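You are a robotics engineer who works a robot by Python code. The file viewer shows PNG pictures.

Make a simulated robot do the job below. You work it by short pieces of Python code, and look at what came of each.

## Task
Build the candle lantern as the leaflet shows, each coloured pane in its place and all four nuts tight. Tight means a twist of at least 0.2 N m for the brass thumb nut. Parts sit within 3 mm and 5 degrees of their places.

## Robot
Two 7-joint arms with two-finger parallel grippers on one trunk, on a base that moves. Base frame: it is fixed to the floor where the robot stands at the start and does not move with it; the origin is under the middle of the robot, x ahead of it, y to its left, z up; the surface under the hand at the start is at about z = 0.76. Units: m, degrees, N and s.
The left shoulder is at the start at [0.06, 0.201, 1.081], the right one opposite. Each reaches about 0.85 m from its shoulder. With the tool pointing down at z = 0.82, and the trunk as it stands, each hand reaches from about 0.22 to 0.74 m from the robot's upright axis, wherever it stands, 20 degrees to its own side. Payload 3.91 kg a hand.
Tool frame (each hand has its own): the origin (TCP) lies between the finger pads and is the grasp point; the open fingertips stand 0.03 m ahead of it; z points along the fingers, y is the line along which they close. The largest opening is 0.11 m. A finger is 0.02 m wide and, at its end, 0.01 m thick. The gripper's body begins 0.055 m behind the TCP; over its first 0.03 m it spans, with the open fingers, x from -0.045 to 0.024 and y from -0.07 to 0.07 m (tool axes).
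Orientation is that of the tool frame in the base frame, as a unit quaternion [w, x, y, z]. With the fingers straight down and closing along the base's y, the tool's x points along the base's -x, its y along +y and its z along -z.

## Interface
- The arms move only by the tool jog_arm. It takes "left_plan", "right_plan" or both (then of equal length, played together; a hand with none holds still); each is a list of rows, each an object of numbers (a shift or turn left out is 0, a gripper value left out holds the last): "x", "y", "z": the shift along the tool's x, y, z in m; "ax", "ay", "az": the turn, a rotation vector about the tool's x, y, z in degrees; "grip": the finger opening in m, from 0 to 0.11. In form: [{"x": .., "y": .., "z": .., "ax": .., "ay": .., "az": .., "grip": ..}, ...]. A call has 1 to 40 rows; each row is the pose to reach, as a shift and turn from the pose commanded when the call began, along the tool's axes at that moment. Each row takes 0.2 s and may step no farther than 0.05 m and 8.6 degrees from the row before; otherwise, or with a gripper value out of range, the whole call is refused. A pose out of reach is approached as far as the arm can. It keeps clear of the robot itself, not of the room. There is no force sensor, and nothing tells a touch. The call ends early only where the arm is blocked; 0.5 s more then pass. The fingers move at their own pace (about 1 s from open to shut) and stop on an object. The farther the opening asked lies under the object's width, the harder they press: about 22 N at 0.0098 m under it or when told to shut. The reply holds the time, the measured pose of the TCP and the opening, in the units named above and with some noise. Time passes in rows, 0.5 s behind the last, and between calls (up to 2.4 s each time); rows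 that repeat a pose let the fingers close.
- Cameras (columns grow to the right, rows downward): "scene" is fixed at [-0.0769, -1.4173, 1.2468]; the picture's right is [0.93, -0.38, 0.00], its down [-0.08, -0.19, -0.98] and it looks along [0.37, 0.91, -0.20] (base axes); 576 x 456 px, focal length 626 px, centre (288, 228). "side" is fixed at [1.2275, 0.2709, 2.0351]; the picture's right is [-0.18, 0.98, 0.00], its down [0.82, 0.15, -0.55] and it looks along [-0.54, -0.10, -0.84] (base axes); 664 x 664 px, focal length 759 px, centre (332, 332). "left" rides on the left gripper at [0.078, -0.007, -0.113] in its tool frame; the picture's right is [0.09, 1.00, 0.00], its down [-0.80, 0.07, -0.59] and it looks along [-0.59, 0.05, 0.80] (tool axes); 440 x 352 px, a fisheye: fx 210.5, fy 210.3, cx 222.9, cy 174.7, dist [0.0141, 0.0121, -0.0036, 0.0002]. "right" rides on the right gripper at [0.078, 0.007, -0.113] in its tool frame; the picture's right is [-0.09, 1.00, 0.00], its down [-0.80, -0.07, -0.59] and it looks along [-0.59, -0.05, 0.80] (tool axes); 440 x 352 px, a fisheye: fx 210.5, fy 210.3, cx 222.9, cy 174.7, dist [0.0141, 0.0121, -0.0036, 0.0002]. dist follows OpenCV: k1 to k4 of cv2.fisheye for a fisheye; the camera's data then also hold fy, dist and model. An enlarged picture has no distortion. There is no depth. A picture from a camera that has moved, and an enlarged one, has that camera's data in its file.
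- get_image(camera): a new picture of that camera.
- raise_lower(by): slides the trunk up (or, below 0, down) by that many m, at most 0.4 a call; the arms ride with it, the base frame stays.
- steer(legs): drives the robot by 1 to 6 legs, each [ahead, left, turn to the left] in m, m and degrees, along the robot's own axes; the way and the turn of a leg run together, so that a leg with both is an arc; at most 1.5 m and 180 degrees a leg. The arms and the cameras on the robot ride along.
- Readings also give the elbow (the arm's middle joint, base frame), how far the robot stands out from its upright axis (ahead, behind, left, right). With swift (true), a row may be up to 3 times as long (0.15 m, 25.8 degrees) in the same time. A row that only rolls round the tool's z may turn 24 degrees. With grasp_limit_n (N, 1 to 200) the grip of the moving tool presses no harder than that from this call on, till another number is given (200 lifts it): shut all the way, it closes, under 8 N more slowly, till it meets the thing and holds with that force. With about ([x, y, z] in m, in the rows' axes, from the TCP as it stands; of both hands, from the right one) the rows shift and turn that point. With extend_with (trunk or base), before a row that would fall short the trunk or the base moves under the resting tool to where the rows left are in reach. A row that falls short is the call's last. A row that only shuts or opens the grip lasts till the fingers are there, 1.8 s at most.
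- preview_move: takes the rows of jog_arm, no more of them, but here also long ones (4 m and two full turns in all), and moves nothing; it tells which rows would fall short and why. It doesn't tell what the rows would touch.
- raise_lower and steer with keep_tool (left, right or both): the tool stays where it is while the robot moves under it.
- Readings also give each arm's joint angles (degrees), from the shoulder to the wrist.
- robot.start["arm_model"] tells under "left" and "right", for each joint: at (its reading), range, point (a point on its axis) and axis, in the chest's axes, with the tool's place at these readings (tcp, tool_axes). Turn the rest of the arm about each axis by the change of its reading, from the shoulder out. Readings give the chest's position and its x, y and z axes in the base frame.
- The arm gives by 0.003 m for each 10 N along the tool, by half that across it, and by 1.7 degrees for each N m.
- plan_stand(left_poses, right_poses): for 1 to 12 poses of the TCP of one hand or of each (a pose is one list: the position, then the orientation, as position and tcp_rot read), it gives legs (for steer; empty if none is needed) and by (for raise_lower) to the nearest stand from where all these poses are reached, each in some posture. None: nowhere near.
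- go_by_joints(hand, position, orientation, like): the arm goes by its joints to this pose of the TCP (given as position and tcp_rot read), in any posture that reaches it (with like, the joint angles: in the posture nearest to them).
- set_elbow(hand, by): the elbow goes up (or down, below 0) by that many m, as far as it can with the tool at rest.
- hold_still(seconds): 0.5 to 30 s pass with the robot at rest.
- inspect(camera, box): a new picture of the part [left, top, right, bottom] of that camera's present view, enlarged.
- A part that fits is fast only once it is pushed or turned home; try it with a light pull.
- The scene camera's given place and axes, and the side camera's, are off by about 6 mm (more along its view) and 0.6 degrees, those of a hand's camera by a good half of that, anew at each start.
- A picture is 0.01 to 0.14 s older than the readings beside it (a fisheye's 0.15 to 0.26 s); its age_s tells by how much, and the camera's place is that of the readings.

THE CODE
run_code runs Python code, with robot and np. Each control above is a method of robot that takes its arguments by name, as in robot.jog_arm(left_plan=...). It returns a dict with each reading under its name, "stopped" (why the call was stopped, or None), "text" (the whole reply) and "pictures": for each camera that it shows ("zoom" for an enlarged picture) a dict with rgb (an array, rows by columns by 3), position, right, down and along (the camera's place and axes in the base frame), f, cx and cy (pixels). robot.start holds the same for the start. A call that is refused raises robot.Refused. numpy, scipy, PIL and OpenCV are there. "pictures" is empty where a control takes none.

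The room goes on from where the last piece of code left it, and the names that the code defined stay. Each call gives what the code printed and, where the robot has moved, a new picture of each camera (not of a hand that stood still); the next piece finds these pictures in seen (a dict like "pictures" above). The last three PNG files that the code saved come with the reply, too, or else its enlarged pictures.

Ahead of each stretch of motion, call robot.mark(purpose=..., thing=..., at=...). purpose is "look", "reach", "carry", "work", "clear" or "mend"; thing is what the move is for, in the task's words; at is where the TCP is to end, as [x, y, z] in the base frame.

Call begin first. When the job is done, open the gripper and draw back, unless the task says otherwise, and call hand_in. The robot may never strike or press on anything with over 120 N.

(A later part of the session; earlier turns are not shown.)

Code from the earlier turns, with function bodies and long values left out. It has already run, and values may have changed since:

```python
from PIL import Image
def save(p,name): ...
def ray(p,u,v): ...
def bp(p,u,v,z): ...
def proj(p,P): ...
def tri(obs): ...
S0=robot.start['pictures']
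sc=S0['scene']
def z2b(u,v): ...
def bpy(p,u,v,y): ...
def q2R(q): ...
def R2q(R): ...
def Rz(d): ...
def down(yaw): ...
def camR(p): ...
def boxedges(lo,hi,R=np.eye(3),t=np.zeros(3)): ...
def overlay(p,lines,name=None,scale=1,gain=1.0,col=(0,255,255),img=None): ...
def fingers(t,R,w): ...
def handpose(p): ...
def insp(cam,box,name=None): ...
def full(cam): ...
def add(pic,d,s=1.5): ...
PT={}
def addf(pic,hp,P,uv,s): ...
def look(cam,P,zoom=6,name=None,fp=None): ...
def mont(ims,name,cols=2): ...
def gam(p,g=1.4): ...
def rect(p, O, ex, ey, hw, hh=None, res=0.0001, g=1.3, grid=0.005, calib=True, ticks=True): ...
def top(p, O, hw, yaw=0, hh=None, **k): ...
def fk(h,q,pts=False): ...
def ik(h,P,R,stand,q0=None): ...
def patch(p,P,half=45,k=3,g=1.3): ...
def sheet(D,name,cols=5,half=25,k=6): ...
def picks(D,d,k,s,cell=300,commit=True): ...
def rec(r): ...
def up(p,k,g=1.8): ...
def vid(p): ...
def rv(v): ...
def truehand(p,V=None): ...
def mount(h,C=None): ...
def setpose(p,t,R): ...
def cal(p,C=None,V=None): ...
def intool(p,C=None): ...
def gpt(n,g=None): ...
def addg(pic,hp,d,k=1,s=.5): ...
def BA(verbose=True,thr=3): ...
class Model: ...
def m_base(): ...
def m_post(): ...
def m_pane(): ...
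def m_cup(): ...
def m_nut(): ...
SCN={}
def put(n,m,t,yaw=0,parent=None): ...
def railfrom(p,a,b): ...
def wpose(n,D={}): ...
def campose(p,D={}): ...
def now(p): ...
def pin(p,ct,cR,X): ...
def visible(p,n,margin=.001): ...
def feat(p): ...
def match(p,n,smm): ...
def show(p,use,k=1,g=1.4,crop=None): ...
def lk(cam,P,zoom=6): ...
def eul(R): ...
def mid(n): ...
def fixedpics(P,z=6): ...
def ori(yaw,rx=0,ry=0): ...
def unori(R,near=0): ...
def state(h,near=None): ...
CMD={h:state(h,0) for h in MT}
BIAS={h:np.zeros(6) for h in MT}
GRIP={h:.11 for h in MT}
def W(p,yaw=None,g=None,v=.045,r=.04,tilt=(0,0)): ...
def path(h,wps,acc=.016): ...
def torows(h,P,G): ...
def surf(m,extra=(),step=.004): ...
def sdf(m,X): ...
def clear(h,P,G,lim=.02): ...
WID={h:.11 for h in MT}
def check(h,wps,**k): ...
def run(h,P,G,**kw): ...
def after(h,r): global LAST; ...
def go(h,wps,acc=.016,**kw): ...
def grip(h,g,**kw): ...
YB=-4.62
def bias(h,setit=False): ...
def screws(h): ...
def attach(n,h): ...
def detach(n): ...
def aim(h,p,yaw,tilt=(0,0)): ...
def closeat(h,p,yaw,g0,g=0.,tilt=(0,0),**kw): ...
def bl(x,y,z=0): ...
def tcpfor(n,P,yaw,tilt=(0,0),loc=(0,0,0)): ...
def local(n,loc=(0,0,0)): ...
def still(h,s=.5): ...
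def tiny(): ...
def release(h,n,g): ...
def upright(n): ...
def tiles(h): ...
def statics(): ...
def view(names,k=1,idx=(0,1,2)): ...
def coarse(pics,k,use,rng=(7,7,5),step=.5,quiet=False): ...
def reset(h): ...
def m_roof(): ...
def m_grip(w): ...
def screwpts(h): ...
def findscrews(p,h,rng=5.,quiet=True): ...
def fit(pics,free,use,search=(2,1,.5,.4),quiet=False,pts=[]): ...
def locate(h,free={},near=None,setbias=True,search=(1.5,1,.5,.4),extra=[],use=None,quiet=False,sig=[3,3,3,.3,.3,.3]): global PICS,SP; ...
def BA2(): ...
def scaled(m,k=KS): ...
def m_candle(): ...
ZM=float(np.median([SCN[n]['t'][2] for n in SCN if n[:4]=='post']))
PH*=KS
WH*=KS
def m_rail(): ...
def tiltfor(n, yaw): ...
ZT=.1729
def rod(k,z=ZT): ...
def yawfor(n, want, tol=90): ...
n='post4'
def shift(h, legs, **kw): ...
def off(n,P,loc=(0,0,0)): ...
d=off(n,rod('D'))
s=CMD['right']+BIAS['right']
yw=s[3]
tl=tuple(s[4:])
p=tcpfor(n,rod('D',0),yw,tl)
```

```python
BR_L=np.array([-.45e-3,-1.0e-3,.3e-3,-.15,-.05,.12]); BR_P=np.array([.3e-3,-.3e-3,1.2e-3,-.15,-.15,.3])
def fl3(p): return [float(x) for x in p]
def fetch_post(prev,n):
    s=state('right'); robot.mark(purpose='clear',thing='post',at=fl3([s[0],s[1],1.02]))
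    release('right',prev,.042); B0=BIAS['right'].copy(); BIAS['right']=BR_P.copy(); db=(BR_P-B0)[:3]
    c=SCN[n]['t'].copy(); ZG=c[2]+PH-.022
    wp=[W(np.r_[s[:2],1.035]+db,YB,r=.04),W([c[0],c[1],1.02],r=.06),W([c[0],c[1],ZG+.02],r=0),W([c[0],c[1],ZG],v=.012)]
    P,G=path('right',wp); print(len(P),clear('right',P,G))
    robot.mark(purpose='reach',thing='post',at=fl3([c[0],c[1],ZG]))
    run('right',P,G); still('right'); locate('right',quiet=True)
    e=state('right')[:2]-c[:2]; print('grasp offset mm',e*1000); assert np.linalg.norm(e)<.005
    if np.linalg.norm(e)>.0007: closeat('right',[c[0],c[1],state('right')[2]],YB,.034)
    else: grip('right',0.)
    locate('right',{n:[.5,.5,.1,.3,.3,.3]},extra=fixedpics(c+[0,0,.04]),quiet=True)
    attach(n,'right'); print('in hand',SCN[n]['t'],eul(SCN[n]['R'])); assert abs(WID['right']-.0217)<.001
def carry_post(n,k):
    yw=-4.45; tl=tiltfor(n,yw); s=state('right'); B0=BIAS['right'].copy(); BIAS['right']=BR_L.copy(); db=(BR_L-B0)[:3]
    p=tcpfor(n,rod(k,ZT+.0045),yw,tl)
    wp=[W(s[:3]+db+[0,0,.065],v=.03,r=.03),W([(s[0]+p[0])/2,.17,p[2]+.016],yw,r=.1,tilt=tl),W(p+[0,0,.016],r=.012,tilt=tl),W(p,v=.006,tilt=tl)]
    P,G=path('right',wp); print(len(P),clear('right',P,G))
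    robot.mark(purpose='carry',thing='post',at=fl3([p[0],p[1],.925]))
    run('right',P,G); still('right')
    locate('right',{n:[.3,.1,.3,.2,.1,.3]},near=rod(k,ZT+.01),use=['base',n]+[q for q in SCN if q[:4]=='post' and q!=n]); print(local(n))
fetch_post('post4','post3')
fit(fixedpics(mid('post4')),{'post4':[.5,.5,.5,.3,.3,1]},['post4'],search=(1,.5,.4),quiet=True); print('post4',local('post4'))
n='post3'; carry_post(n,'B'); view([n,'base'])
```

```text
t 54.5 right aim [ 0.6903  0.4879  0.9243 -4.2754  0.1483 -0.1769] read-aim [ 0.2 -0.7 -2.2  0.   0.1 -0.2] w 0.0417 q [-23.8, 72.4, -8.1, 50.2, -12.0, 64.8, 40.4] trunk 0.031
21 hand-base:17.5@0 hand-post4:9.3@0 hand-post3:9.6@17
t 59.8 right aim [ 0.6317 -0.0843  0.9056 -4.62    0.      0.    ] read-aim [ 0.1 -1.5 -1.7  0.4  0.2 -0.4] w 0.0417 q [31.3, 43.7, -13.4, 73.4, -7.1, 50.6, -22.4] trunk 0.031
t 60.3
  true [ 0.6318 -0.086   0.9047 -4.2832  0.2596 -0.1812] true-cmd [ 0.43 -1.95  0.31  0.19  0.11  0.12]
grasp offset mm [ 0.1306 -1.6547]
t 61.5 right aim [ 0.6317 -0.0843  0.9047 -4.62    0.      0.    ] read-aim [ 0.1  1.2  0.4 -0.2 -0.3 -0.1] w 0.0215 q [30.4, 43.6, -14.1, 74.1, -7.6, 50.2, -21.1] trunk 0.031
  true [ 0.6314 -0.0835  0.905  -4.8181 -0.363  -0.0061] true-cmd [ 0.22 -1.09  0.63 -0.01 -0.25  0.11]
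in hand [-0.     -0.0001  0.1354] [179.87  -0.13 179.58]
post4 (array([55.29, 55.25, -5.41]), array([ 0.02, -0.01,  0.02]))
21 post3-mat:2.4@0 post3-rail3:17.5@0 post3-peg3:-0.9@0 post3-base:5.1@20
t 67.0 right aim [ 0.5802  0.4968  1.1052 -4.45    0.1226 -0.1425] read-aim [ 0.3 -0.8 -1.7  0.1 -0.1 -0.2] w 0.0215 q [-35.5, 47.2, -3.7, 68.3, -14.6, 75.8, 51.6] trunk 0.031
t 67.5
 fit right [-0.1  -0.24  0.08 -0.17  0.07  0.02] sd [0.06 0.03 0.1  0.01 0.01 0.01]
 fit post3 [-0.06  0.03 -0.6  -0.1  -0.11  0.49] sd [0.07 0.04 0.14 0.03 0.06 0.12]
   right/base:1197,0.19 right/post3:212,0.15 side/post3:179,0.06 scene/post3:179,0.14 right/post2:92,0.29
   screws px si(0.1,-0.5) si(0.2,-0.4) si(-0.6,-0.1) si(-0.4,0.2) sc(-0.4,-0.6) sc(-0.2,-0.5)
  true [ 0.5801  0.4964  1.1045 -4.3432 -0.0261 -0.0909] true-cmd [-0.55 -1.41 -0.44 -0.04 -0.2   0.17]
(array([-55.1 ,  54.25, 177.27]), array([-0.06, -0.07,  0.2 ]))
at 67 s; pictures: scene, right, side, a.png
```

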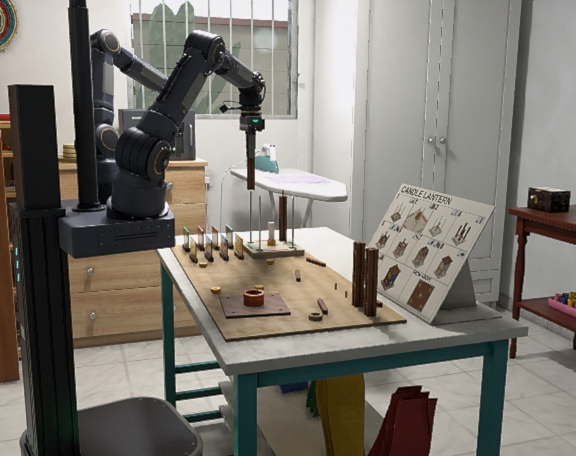

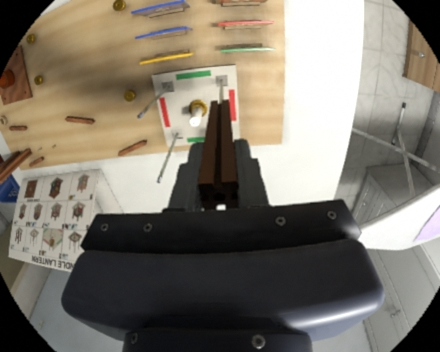

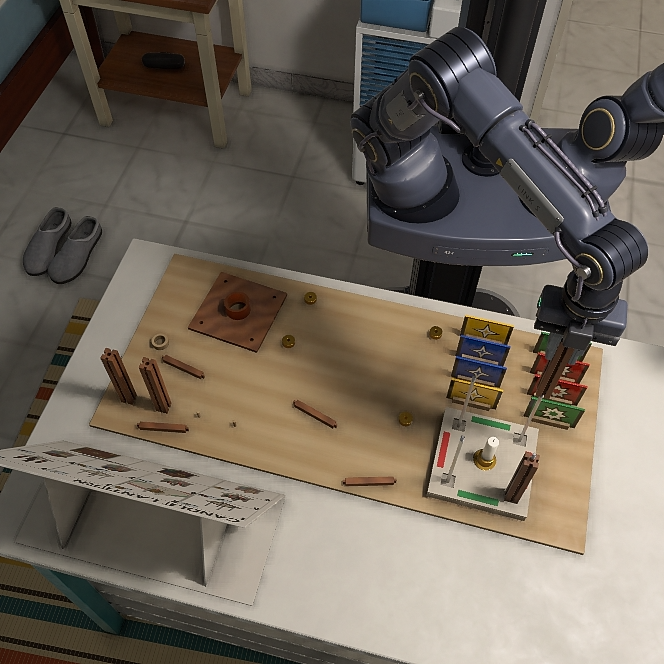

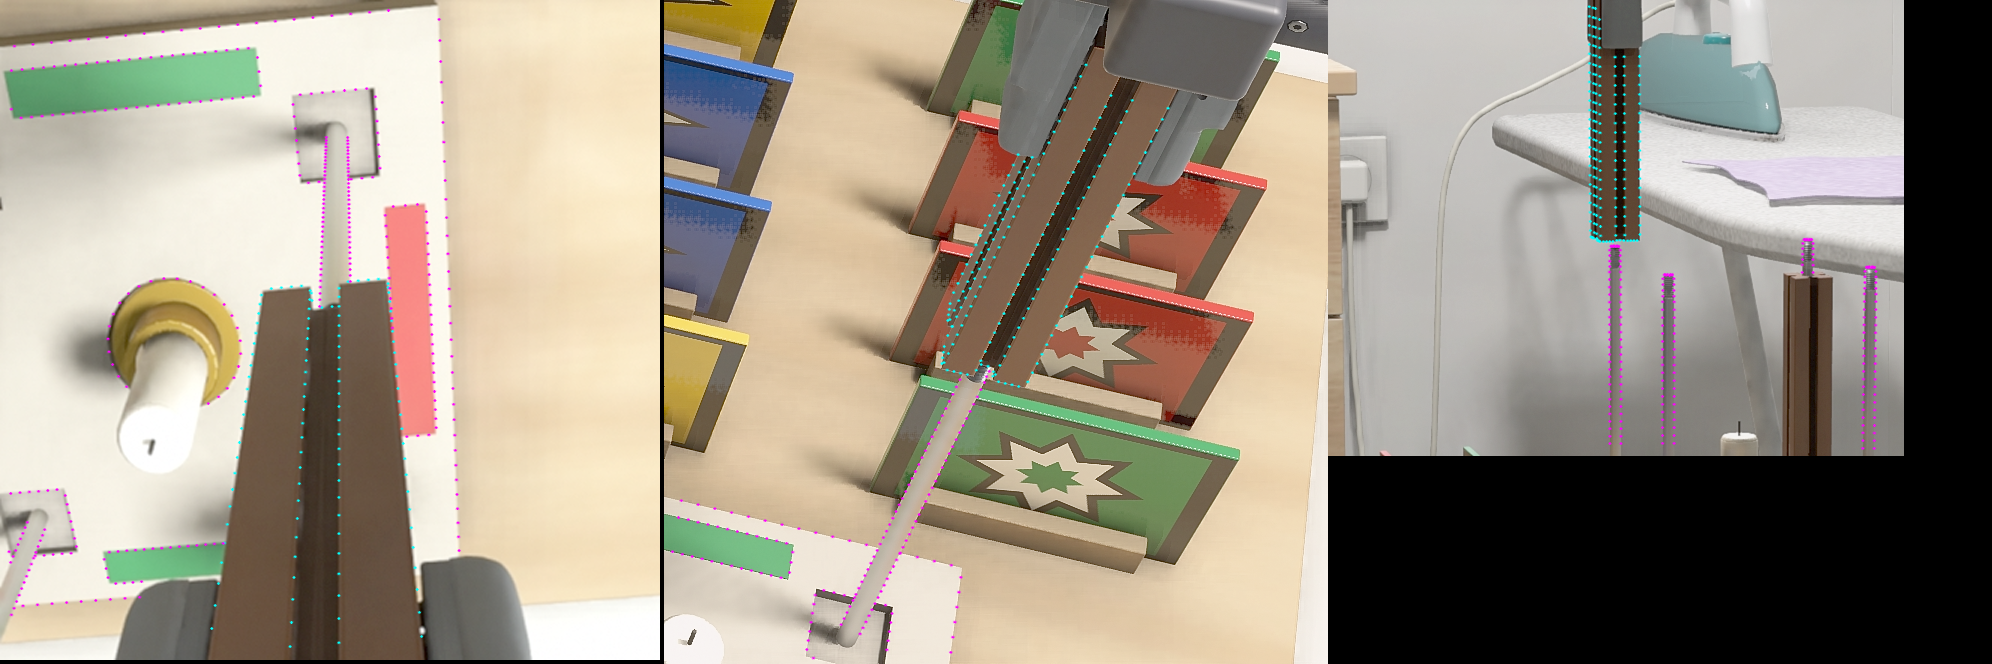

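```python
def thread_post(n,k,gain=.6):
    d=off(n,rod(k)); dz=d[2]; d[2]=0; print('offset',d*1000)
    shift('right',[(d*gain+[0,0,dz+.0015],.002),(d*gain+[0,0,dz-.006],.0025)]); still('right')
    use=['base',n]+[q for q in SCN if q[:4]=='post' and q!=n and local(q)[0][1]>-100]
    locate('right',{n:[.2,.1,.5,.1,.1,.1]},near=rod(k,ZT+.01),use=use,setbias=False,quiet=True); print(local(n))
    assert local(n)[0][2]<ZT*1000-4, 'not entered'
    BIAS['right'][:3]=[-.4e-3,-.8e-3,.2e-3]
    s=CMD['right']+BIAS['right']; yw=s[3]; tl=tuple(s[4:]); p=tcpfor(n,rod(k,0),yw,tl)
    go('right',[W(p+[0,0,.008],yw,v=.014,r=0,tilt=tl),W(p+[0,0,-.006],v=.004,tilt=tl)]); still('right')
    locate('right',{n:[.2,.1,1.,.1,.1,.1]},near=rod(k,.03),use=use,setbias=False,quiet=True); print(local(n))
    assert local(n)[0][2]<-4, 'not in socket'
thread_post('post3','B'); view(['post3','base'])
```

```text
offset [0.1567 0.7354 0.    ]
t 68.7 right aim [ 0.5802  0.4968  1.0941 -4.3432 -0.0261 -0.0909] read-aim [ 0.2  0.5 -0.  -0.   0.  -0.3] w 0.0215 q [-35.4, 47.8, -3.8, 68.9, -14.7, 74.5, 51.8] trunk 0.031
t 69.2
  true [ 0.5804  0.4975  1.0943 -4.3385 -0.0373 -0.1087] true-cmd [-0.31 -0.73 -0.19 -0.04 -0.21  0.15]
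(array([-54.7 ,  55.39, 167.43]), array([-0.06, -0.14,  0.15]))
t 72.6 right aim [ 0.5801  0.4971  0.9209 -4.3432 -0.0261 -0.0909] read-aim [ 1.9  0.2  0.4 -0.  -0.1 -0.1] w 0.0215 q [-30.3, 61.5, -4.6, 78.1, -17.6, 51.1, 54.0] trunk 0.031
t 73.1
  true [ 0.5807  0.4965  0.9223 -4.4156 -0.0483  0.0645] true-cmd [ 0.22 -1.36  1.55 -0.12 -0.22  0.33]
(array([-54.67,  54.5 ,  -4.65]), array([-0.07,  0.03,  0.05]))
at 73 s; pictures: scene, right, side, a.png
```

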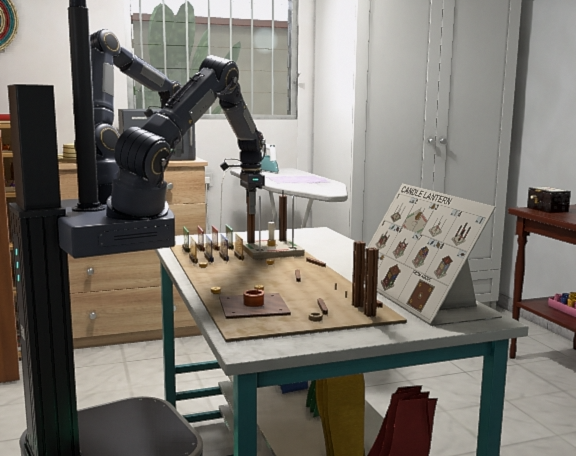

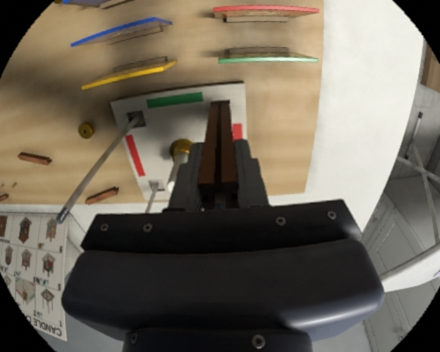

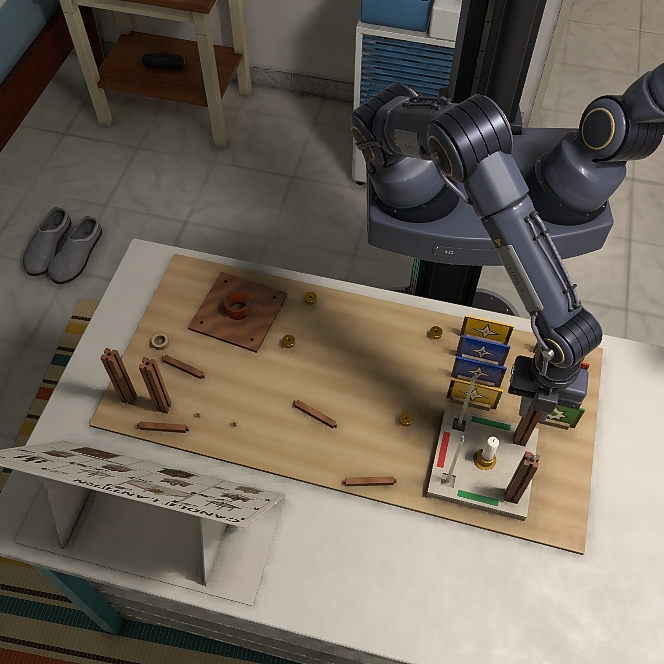

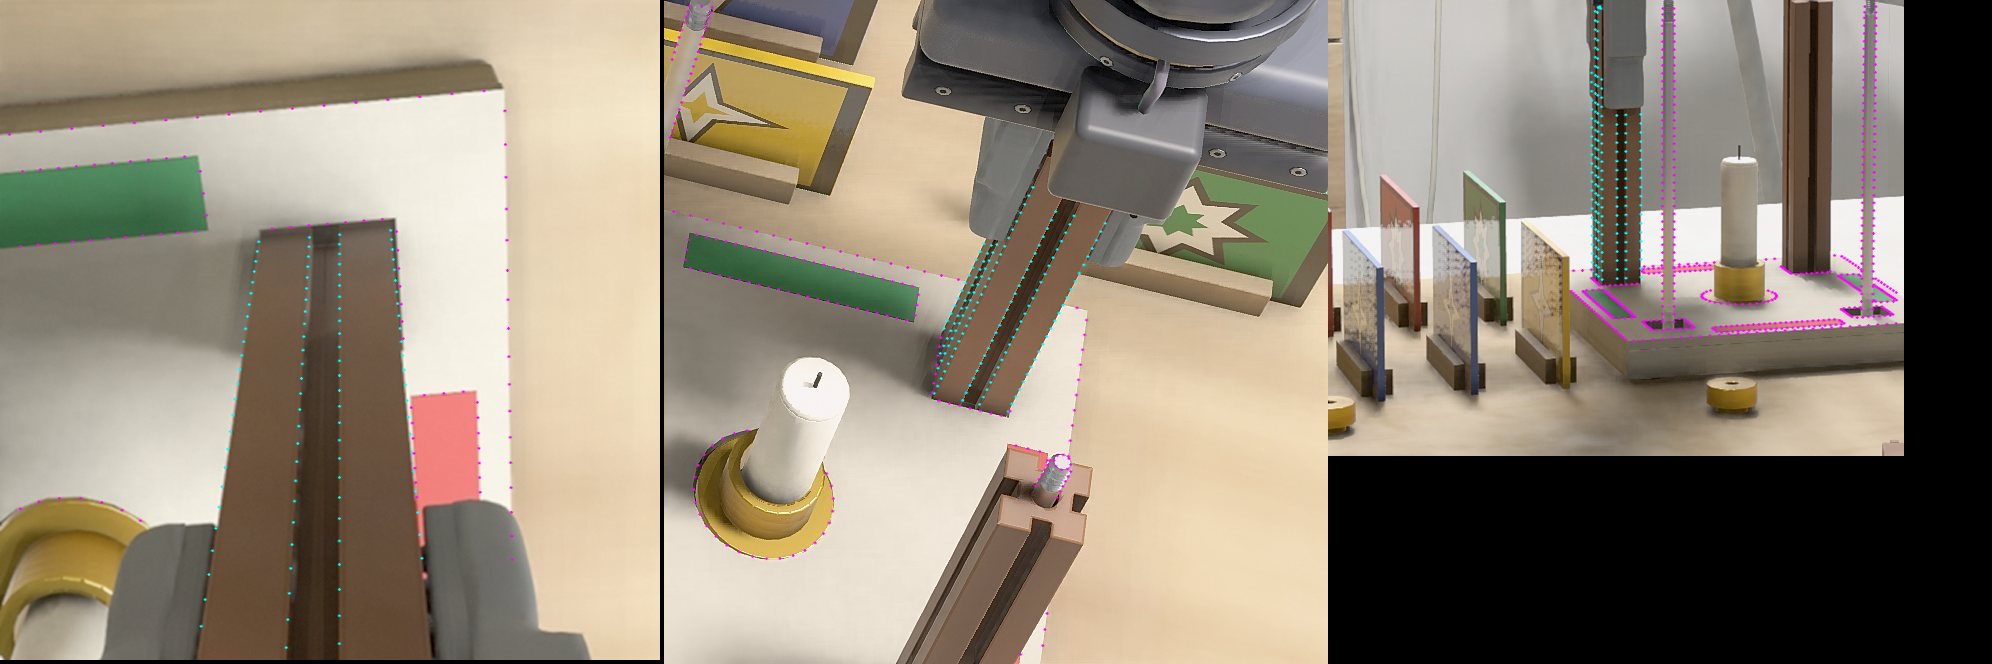

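```python
def runs(h,P,G,k=3,**kw): return run(h,list(P)+[P[-1]]*k,list(G)+[G[-1]]*k,**kw)
def gos(h,wps,k=3,acc=.016,**kw): return runs(h,*path(h,wps,acc),k=k,**kw)
BR_P=np.array([.3e-3,-.7e-3,.8e-3,-.1,-.15,.22])
def fetch_post(prev,n):
    s=state('right'); robot.mark(purpose='clear',thing='post',at=fl3([s[0],s[1],1.02]))
    release('right',prev,.042); B0=BIAS['right'].copy(); BIAS['right']=BR_P.copy(); db=(BR_P-B0)[:3]
    c=SCN[n]['t'].copy(); ZG=c[2]+PH-.022
    wp=[W(np.r_[s[:2],1.035]+db,YB,r=.04),W([c[0],c[1],1.02],r=.06),W([c[0],c[1],ZG+.02],r=0),W([c[0],c[1],ZG],v=.012)]
    P,G=path('right',wp); print(len(P),clear('right',P,G))
    robot.mark(purpose='reach',thing='post',at=fl3([c[0],c[1],ZG]))
    runs('right',P,G); locate('right',quiet=True)
    e=state('right')[:2]-c[:2]; print('grasp offset mm',e*1000); assert np.linalg.norm(e)<.005
    if np.linalg.norm(e)>.0007: closeat('right',[c[0],c[1],state('right')[2]],YB,.034)
    else: grip('right',0.)
    locate('right',{n:[.5,.5,.1,.3,.3,.3]},extra=fixedpics(c+[0,0,.04]),quiet=True)
    attach(n,'right'); print('in hand',SCN[n]['t'],eul(SCN[n]['R'])); assert abs(WID['right']-.0217)<.001
    fit(fixedpics(mid(prev)),{prev:[.5,.5,.5,.3,.3,1]},[prev],search=(1,.5,.4),quiet=True); print(prev,local(prev))
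def carry_post(n,k):
    yw=-4.45; tl=tiltfor(n,yw); s=state('right'); B0=BIAS['right'].copy(); BIAS['right']=BR_L.copy(); db=(BR_L-B0)[:3]
    p=tcpfor(n,rod(k,ZT+.0045),yw,tl)
    wp=[W(s[:3]+db+[0,0,.065],v=.03,r=.03),W([(s[0]+p[0])/2,.12,p[2]+.016],yw,r=.1,tilt=tl),W(p+[0,0,.016],r=.012,tilt=tl),W(p,v=.006,tilt=tl)]
    P,G=path('right',wp); print(len(P),clear('right',P,G))
    robot.mark(purpose='carry',thing='post',at=fl3([p[0],p[1],.925]))
    runs('right',P,G)
    locate('right',{n:[.3,.1,.3,.2,.1,.3]},near=rod(k,ZT+.01),use=['base',n]+[q for q in SCN if q[:4]=='post' and q!=n]); print(local(n))
fetch_post('post3','post2'); carry_post('post2','C'); Image.fromarray(show(PICS[0],['post2','base'])).save('a.png')
```

```text
t 73.9 right aim [ 0.5801  0.4971  0.9209 -4.3432 -0.0261 -0.0909] read-aim [ 1.4 -0.4 -0.3 -0.  -0.2 -0.1] w 0.0415 q [-30.3, 61.7, -4.7, 78.0, -17.6, 51.1, 54.0] trunk 0.031
23 hand-base:13.5@0 hand-post3:9.3@0 hand-post2:9.7@19
t 80.0 right aim [ 0.626  -0.1541  0.9056 -4.62    0.      0.    ] read-aim [ 1.6 -0.4 -1.2  0.3 -0.1 -0.2] w 0.0415 q [39.1, 47.0, -12.1, 62.7, -5.8, 56.2, -29.8] trunk 0.031
  true [ 0.6265 -0.1544  0.9054 -4.3698 -0.0678  0.1195] true-cmd [ 0.86 -1.04  0.52  0.15 -0.22  0.34]
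grasp offset mm [ 0.5552 -0.3367]
t 81.0 right aim [ 0.6265 -0.1544  0.9054 -4.3698 -0.0678  0.1195] read-aim [ 0.8  1.1 -0.1  0.   0.4 -0.5] w 0.0215 q [39.4, 47.1, -11.8, 62.5, -5.5, 56.4, -30.1] trunk 0.031
  true [ 0.6265 -0.155   0.905  -4.4083  0.2496 -0.08  ] true-cmd [ 0.83 -1.67  0.18  0.11  0.1   0.14]
in hand [0.0007 0.0004 0.1356] [-179.89    0.02 -179.96]
post3 (array([-54.7 ,  54.55,  -5.4 ]), array([0.01, 0.04, 0.05]))
20 post2-mat:2.8@0 post2-peg2:-0.9@0 post2-base:5.1@19
t 86.4 right aim [ 0.6821  0.3783  1.1053 -4.45   -0.1073  0.0311] read-aim [ 0.8 -0.2 -0.8  0.1 -0.  -0.3] w 0.0215 q [-21.3, 47.8, -7.2, 58.3, -14.3, 79.9, 33.4] trunk 0.031
 fit right [-0.47 -0.06 -0.94 -0.1  -0.07  0.07] sd [0.05 0.03 0.08 0.01 0.01 0.02]
 fit post2 [-0.17 -0.29 -0.93  0.03  0.12  0.59] sd [0.06 0.04 0.15 0.03 0.05 0.11]
   right/base:909,0.15 right/post2:212,0.13 side/post2:165,0.05 scene/post2:176,0.15 right/post1:14,0.20 right/post3:492,0.22 right/post4:529,0.30
   screws px si(0.1,0.1) si(0.2,0.2) si(-0.6,-0.2) si(-0.6,-0.2) sc(-1.1,1.5) sc(-1.1,1.8)
  true [ 0.6824  0.3781  1.1036 -4.3771 -0.2011 -0.0446] true-cmd [-0.14 -1.18 -1.41 -0.08 -0.14  0.04]
(array([ 55.69, -55.66, 176.63]), array([-0.12,  0.03, -0.4 ]))
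at 86 s; pictures: scene, right, side, a.png
```

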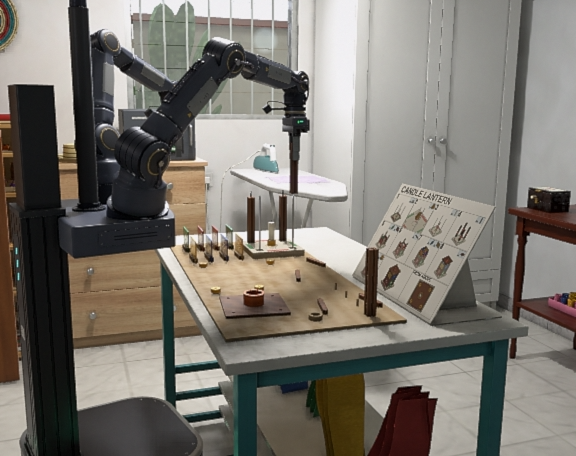

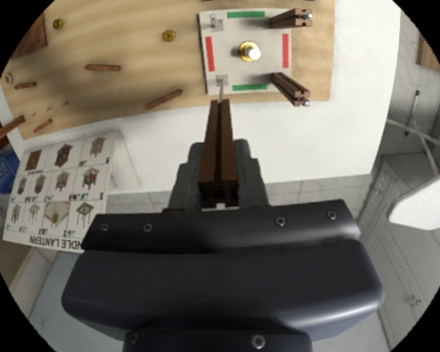

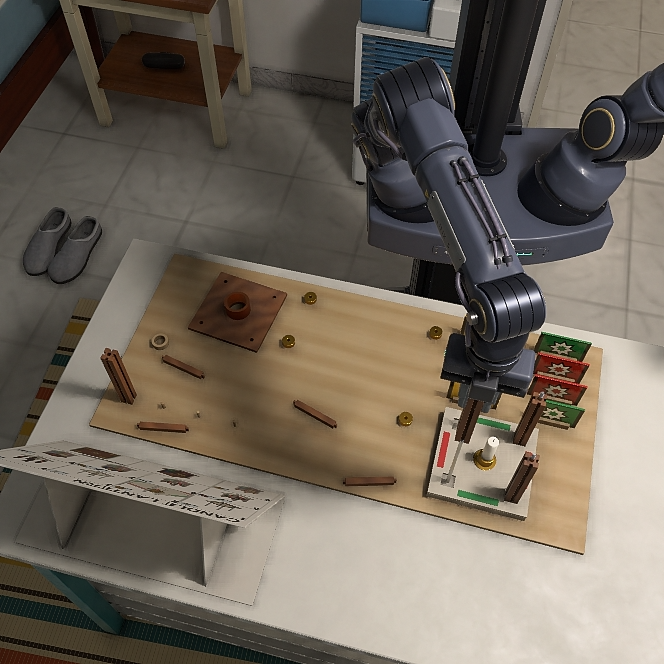

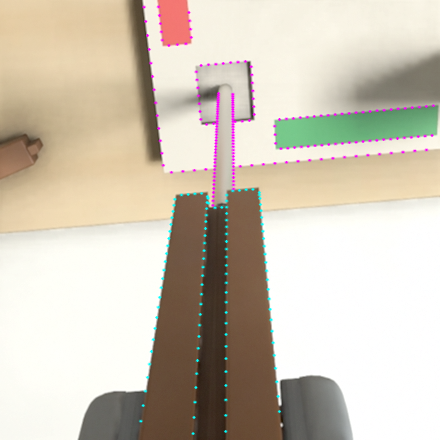

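```python
thread_post('post2','C',.75); Image.fromarray(show(PICS[0],['post2','base'])).save('a.png')
```

```text
offset [-0.6304  0.7086  0.    ]
t 87.7 right aim [ 0.6819  0.3786  1.0939 -4.3771 -0.2011 -0.0446] read-aim [ 0.   0.2  0.9  0.   0.1 -0.2] w 0.0215 q [-21.1, 48.1, -7.2, 59.7, -14.4, 78.3, 33.7] trunk 0.031
t 88.2
  true [ 0.6819  0.379   1.0948 -4.3356 -0.2311 -0.0327] true-cmd [-0.1  -0.82 -0.49 -0.04 -0.17  0.06]
(array([ 54.98, -54.85, 167.55]), array([-0.17, -0.03, -0.34]))
t 91.7 right aim [ 0.6819  0.3788  0.9213 -4.3771 -0.2011 -0.0446] read-aim [-0.7 -0.1  0.6  0.   0.1 -0.2] w 0.0215 q [-15.2, 60.1, -6.7, 69.4, -16.9, 55.7, 35.8] trunk 0.031
t 92.2
  true [ 0.682   0.3785  0.9227 -4.3156 -0.0576  0.0251] true-cmd [-0.29 -1.05  1.68 -0.02 -0.    0.11]
(array([ 54.97, -54.91,  -4.52]), array([-0.01,  0.04, -0.35]))
at 92 s; pictures: scene, right, side, a.png
```

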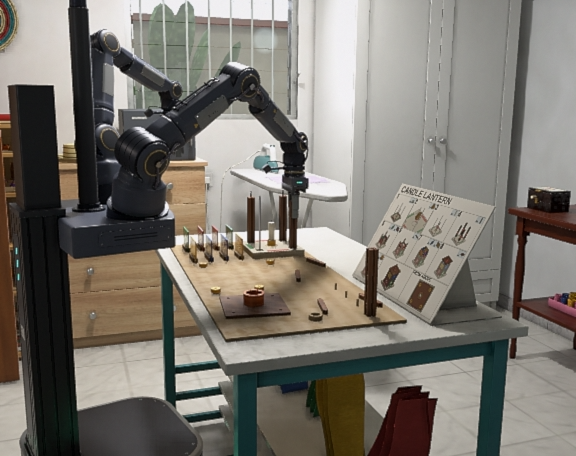

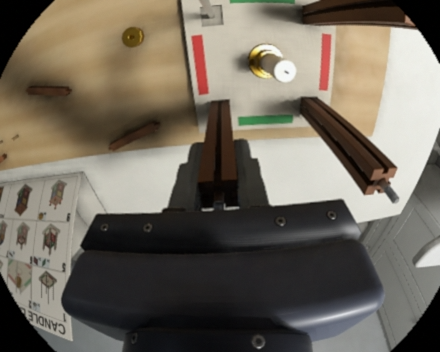

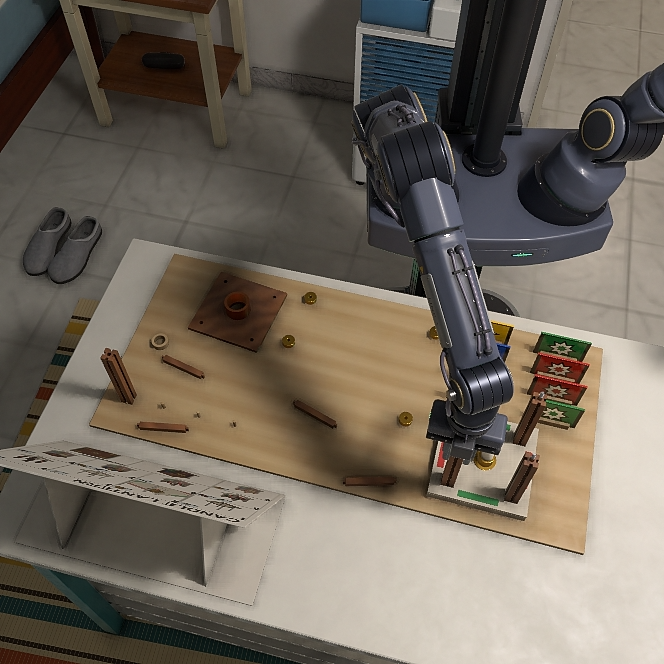

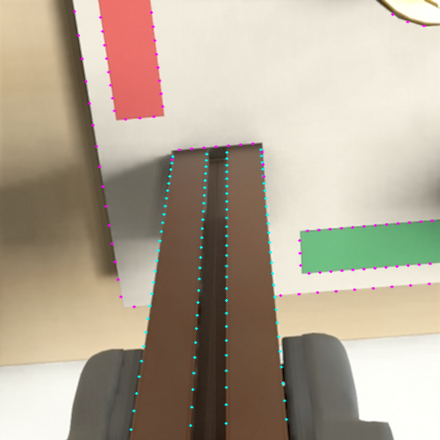

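```python
fetch_post('post2','post1'); carry_post('post1','A'); Image.fromarray(show(PICS[0],['post1','base'])).save('a.png')
```

```text
t 93.0 right aim [ 0.6819  0.3788  0.9213 -4.3771 -0.2011 -0.0446] read-aim [ 0.7  0.6 -0.6  0.   0.1 -0.1] w 0.0418 q [-15.1, 60.3, -6.7, 69.3, -16.9, 55.7, 35.7] trunk 0.031
22 hand-base:13.8@0 hand-post2:9.5@0 hand-post1:9.7@18
t 98.8 right aim [ 0.6203 -0.2238  0.9057 -4.62    0.      0.    ] read-aim [ 1.6 -0.2  0.   0.3 -0.1 -0.1] w 0.0418 q [47.0, 52.5, -9.8, 47.4, -4.8, 64.4, -36.5] trunk 0.031
  true [ 0.6209 -0.2242  0.9065 -4.589  -0.1527  0.0203] true-cmd [ 0.83 -1.16  1.67 -0.07 -0.3   0.24]
grasp offset mm [ 0.5272 -0.4625]
t 99.8 right aim [ 0.6203 -0.2238  0.9065 -4.62    0.      0.    ] read-aim [-0.   0.6 -1.4  0.3  0.1 -0.5] w 0.0217 q [47.2, 52.4, -9.6, 47.5, -4.6, 64.4, -36.7] trunk 0.031
  true [ 0.6202 -0.2237  0.906  -4.5198  0.1385 -0.1073] true-cmd [ 0.68 -1.05  1.09  0.03 -0.16  0.13]
in hand [0.0002 0.     0.1364] [179.95  -0.17 179.94]
post2 (array([ 54.98, -54.95,  -5.41]), array([ 0.01,  0.03, -0.22]))
21 post1-mat:2.1@0 post1-peg1:-1.2@0 post1-base:5.1@20
t 105.4 right aim [ 0.5715  0.3872  1.1062 -4.45    0.0377 -0.1735] read-aim [ 1.9  0.5 -1.1 -0.1  0.2  0.2] w 0.0216 q [-23.3, 33.2, 2.4, 85.3, -20.3, 71.3, 47.7] trunk 0.031
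 fit right [-0.65  0.07 -0.38 -0.02  0.3  -0.03] sd [0.05 0.03 0.09 0.01 0.01 0.02]
 fit post1 [-0.11  0.09 -0.58 -0.09  0.05  0.1 ] sd [0.06 0.04 0.14 0.03 0.06 0.11]
   right/base:782,0.20 right/post1:214,0.09 side/post1:177,0.05 scene/post1:172,0.17 right/post3:529,0.36 right/post4:382,0.38
   screws px si(0.5,-0.0) si(0.3,-0.0) si(-0.3,0.2) si(-0.3,0.4) sc(-0.9,0.6) sc(-0.9,0.7)
  true [ 0.5717  0.3876  1.1049 -4.3987  0.0375  0.1237] true-cmd [-0.19 -0.59 -1.   -0.1  -0.05  0.42]
(array([-55.37, -54.53, 176.68]), array([0.06, 0.35, 0.17]))
at 105 s; pictures: scene, right, side, a.png
```

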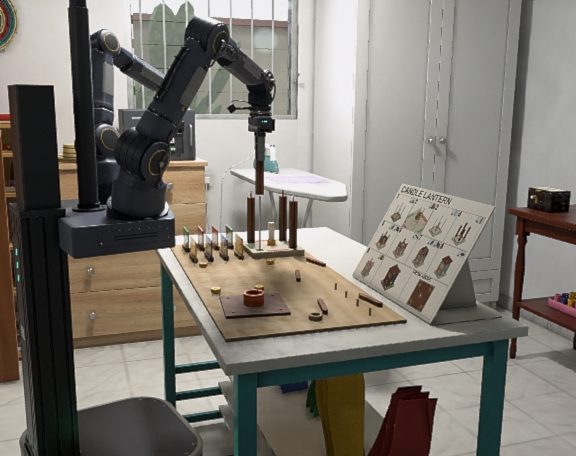

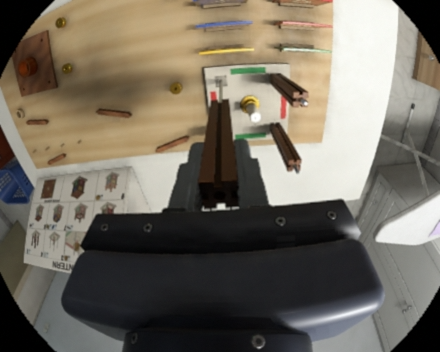

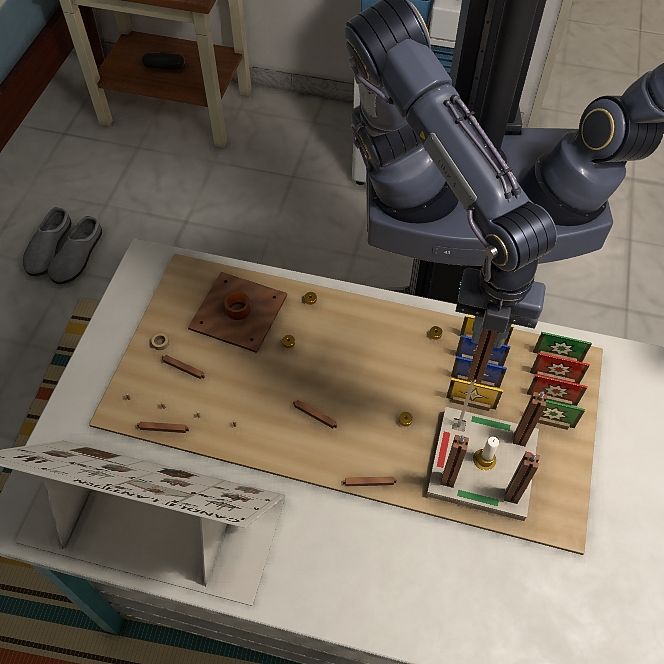

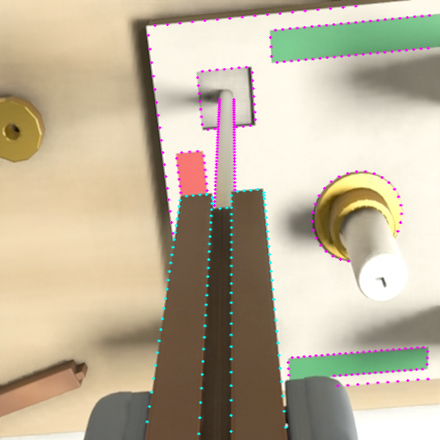

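```python
BIAS['right'][5]=.3
thread_post('post1','A',.6)
p=insp('scene',[345,235,425,300]); Image.fromarray(up(p,2,1.5)).save('a.png')
```

```text
offset [ 0.3288 -0.4995  0.    ]
t 106.7 right aim [ 0.5719  0.3873  1.0951 -4.3987  0.0375  0.0065] read-aim [ 1.4  0.6 -0.5 -0.2  0.1 -0. ] w 0.0216 q [-23.1, 33.8, 2.2, 86.3, -20.5, 69.8, 47.8] trunk 0.031
t 107.2
  true [ 0.5716  0.3876  1.0958 -4.3558  0.1035  0.0932] true-cmd [-0.46 -0.31 -0.3  -0.06  0.02  0.39]
(array([-55.6 , -54.54, 167.7 ]), array([0.09, 0.31, 0.1 ]))
t 110.7 right aim [ 0.572   0.3872  0.9221 -4.3987  0.0375  0.0065] read-aim [ 1.2  1.   0.1 -0.1  0.1 -0. ] w 0.0216 q [-19.3, 49.8, -2.5, 95.2, -25.1, 43.8, 51.1] trunk 0.031
t 111.2
  true [ 0.5721  0.3877  0.9236 -4.3607  0.049   0.104 ] true-cmd [-0.32 -0.29  1.72 -0.06 -0.04  0.4 ]
(array([-55.19, -54.52,  -4.48]), array([ 0.  ,  0.32, -0.  ]))
at 111 s; pictures: scene, right, side, a.png
```

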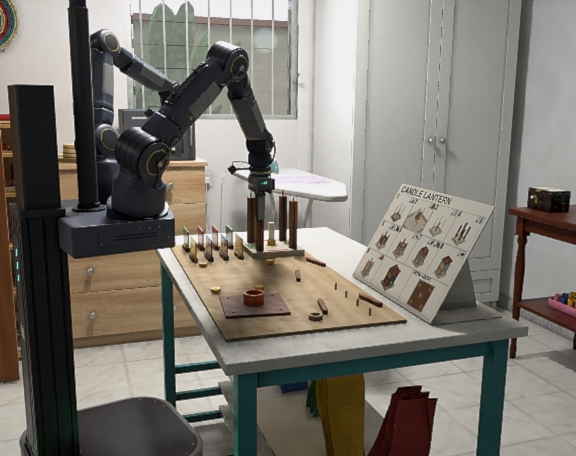

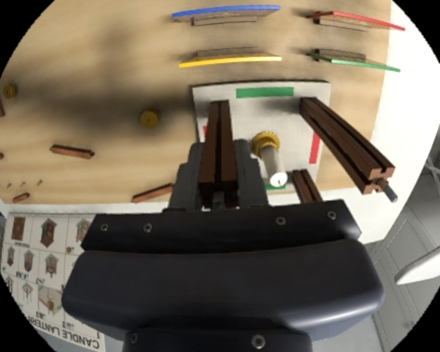

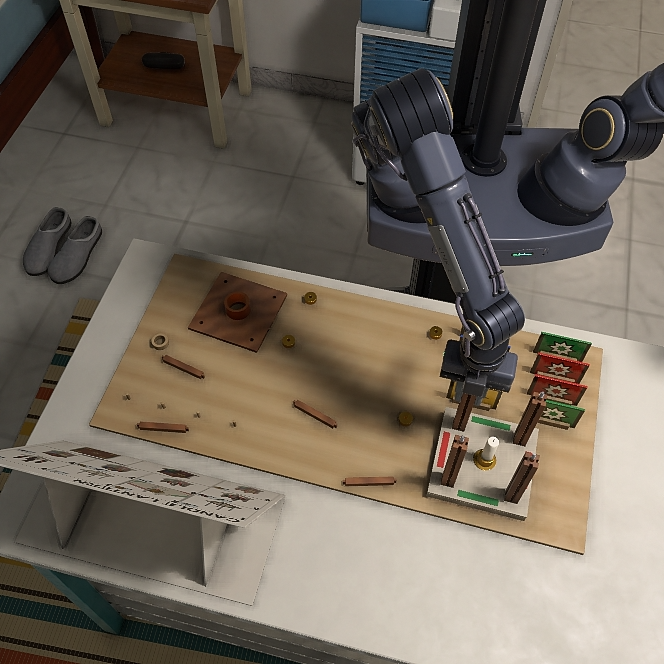

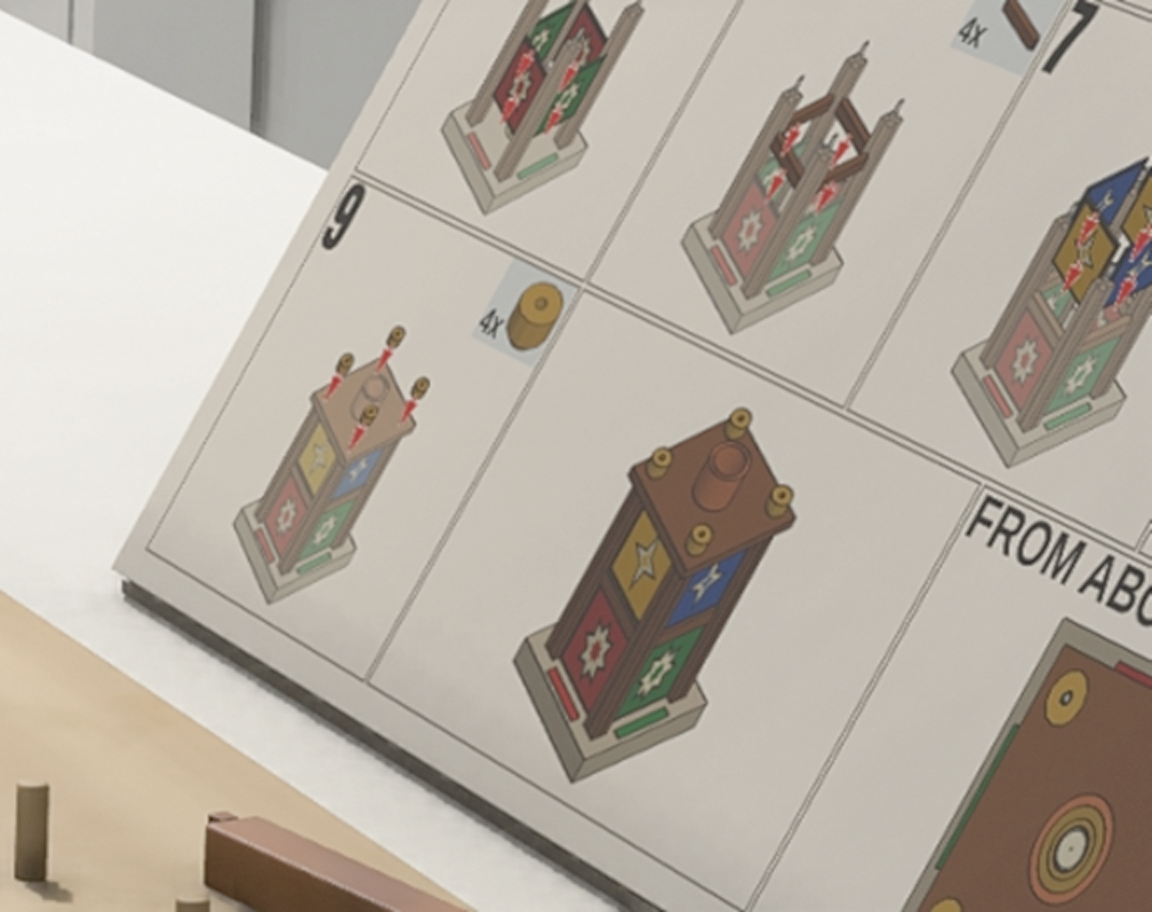

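```python
print('leaflet',bp(cal(p),56,287,.768),bp(cal(sc),431,322,.768),tri([(cal(sc),402,183),(cal(S0['side']),242,525)]))
for i in range(1,5):
    m=Model(); m.cylinder(0,0,.0032,0,.02,False); SCN['peg%d'%i]['m']=m
PANES=['Y1','B1','B2','Y2','G1','R1','R2','G2']
for n in PANES:
    m=Model(); m.solid([-.0085,-.033,0],[-.0025,.033,.0135]); m.solid([.0025,-.033,0],[.0085,.033,.0135]); put('st'+n,m,[*SCN[n]['t'][:2],ZM],-4.68)
def run2(pl,pr,**kw):
    N=max(len(pl[0]),len(pr[0])); pad=lambda a:(list(a[0])+[a[0][-1]]*(N-len(a[0])),list(a[1])+[a[1][-1]]*(N-len(a[1]))); pl,pr=pad(pl),pad(pr); assert N<=40
    r=robot.jog_arm(left_plan=torows('left',*pl),right_plan=torows('right',*pr),**kw)
    if r['stopped']: print('STOPPED',r['stopped'],r['text'])
    for h,a in(('right',pr),('left',pl)): CMD[h]=np.array(a[0][-1]); GRIP[h]=a[1][-1]; after(h,r)
    return r
s=state('right'); robot.mark(purpose='clear',thing='post',at=fl3([s[0],s[1],1.02]))
release('right','post1',.042)
def railgrasp(n,sg=1,o=.005):
    t,R=wpose(n); yw=eul(R)[2]+90*sg; return t+ori(yw)[:,0]*o+[0,0,ZM-t[2]+.0325],yw
def panegrasp(n,o=.010,ov=.024):
    t,R=wpose(n); yw=eul(R)[2]-90; return t+ori(yw)[:,0]*o+[0,0,WH-ov+.03],yw
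BIAS['right']=BR_P.copy()
pr_,yr=railgrasp('rail3'); s=CMD['right']+BIAS['right']
PR=path('right',[W([s[0],s[1],1.035],r=.04),W([.58,.30,1.035],r=.04,g=.042),W([pr_[0],pr_[1],.92],yr,g=.028)])
pl_,yl=panegrasp('G2')
PL=path('left',[W([pl_[0],pl_[1]+.02,.97],yl,g=.026,r=.05),W(pl_+[0,0,.04],r=0),W(pl_,v=.012)])
print(len(PR[0]),clear('right',*PR)); print(len(PL[0]),clear('left',*PL))
print(robot.preview_move(left_plan=torows('left',*PL))['text'],robot.preview_move(right_plan=torows('right',*PR))['text']); tiny()
```

```text
leaflet [0.744  0.0944 0.768 ] [ 0.729  -0.3088  0.768 ] (array([0.8973, 0.0914, 1.0273]), [0.0021067584121779487, 0.0021067584121777813])
t 112.2 right aim [ 0.572   0.3872  0.9221 -4.3987  0.0375  0.0065] read-aim [ 1.3 -0.7 -1.4 -0.1 -0.  -0.1] w 0.0415 q [-19.3, 50.1, -2.6, 95.1, -25.1, 43.7, 51.2] trunk 0.031
20 hand-base:14.6@0 hand-post1:9.5@0
21 hand-G2:11.0@20 hand-R2:17.0@20
every row is in reach every row is in reach
at 112 s; pictures: scene, right, side, a.png
```

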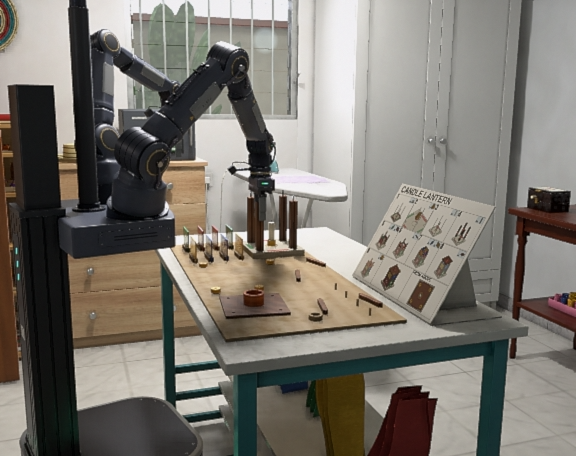

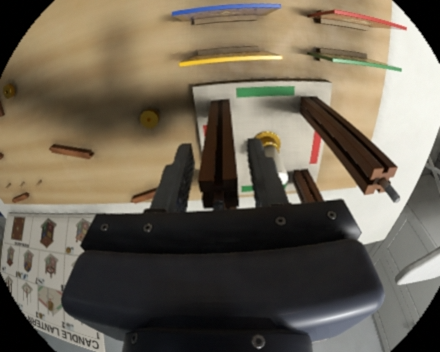

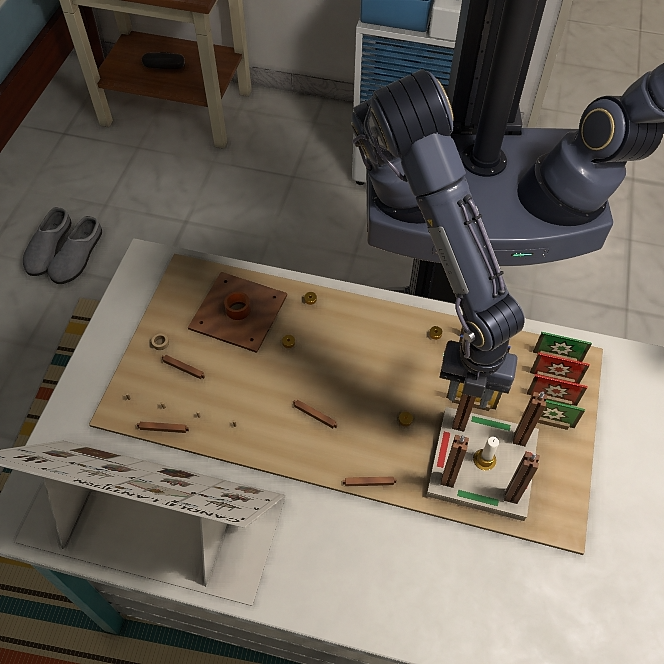

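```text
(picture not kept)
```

```python
m=Model(); 
for k in range(8): m.solid([.012*0+.59*k*.033,-.21,k*.033],[.59*(k+1)*.033+.005,.21,(k+1)*.033])
put('leaflet',m,[.7365,-.107,.768],-2.1)
robot.mark(purpose='reach',thing='green pane',at=fl3(pl_))
run2((list(PL[0])+[PL[0][-1]]*3,list(PL[1])+[PL[1][-1]]*3),PR)
posts=['post1','post2','post3','post4']
fit(fixedpics(bl(0,0,.12),5)+[lk('side',bl(0,0,.03),5)],{q:[.4,.4,.3,.2,.2,.7] for q in posts},posts,search=(1,.5,.4),quiet=True)
for q in posts: print(q,local(q),local(q,(0,0,PH))[0])
locate('left'); view(['G2','R2','post3'])
```

```text
t 117.9 right aim [ 0.6688 -0.1466  0.92   96.25    0.      0.    ] read-aim [-0.3 -0.1 -0.7  0.1 -0.1 -0.1] w 0.028 q [48.2, 51.3, 14.8, 52.1, -29.1, 66.4, -117.7] trunk 0.031
t 117.9 left aim [  0.5229   0.5616   0.8452 -94.72     0.       0.    ] read-aim [-0.8 -0.6 -0.9  0.1 -0.2 -0.2] w 0.0265 q [-1.5, 55.3, 8.6, 101.9, -49.7, 36.4, -53.5] trunk 0.031
post1 (array([-55.25, -54.42,  -5.24]), array([ 0.03,  0.1 , -0.48])) [-54.97 -54.5  153.09]
post2 (array([ 54.98, -54.91,  -5.43]), array([ 0.03,  0.02, -0.21])) [ 55.04 -54.98 152.89]
post3 (array([-54.65,  54.54,  -5.47]), array([-0.  ,  0.  ,  0.28])) [-54.64  54.55 152.85]
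post4 (array([55.25, 55.26, -5.49]), array([ 0.  , -0.01,  0.06])) [ 55.21  55.25 152.84]
 coarse left [-0.5 -1.   0. ] score 36.1 next 20.5
 fit left [ 0.12  0.15  0.4   0.14 -0.1   0.21] sd [0.03 0.06 0.06 0.07 0.03 0.02]
   left/G2:126,0.12 left/G1:128,0.08 left/R1:106,0.09 left/R2:165,0.18 left/base:103,0.08 left/post4:19,0.15
   screws px sc(-0.1,-0.2) sc(0.0,-0.3) sc(-0.4,-0.3) sc(-0.2,-0.3)
  true [  0.5221   0.561    0.8461 -94.509    0.1391  -0.1053] true-cmd [-0.77 -0.6   0.93  0.21  0.14 -0.11]
at 118 s; pictures: scene, right, left, side, a.png
```

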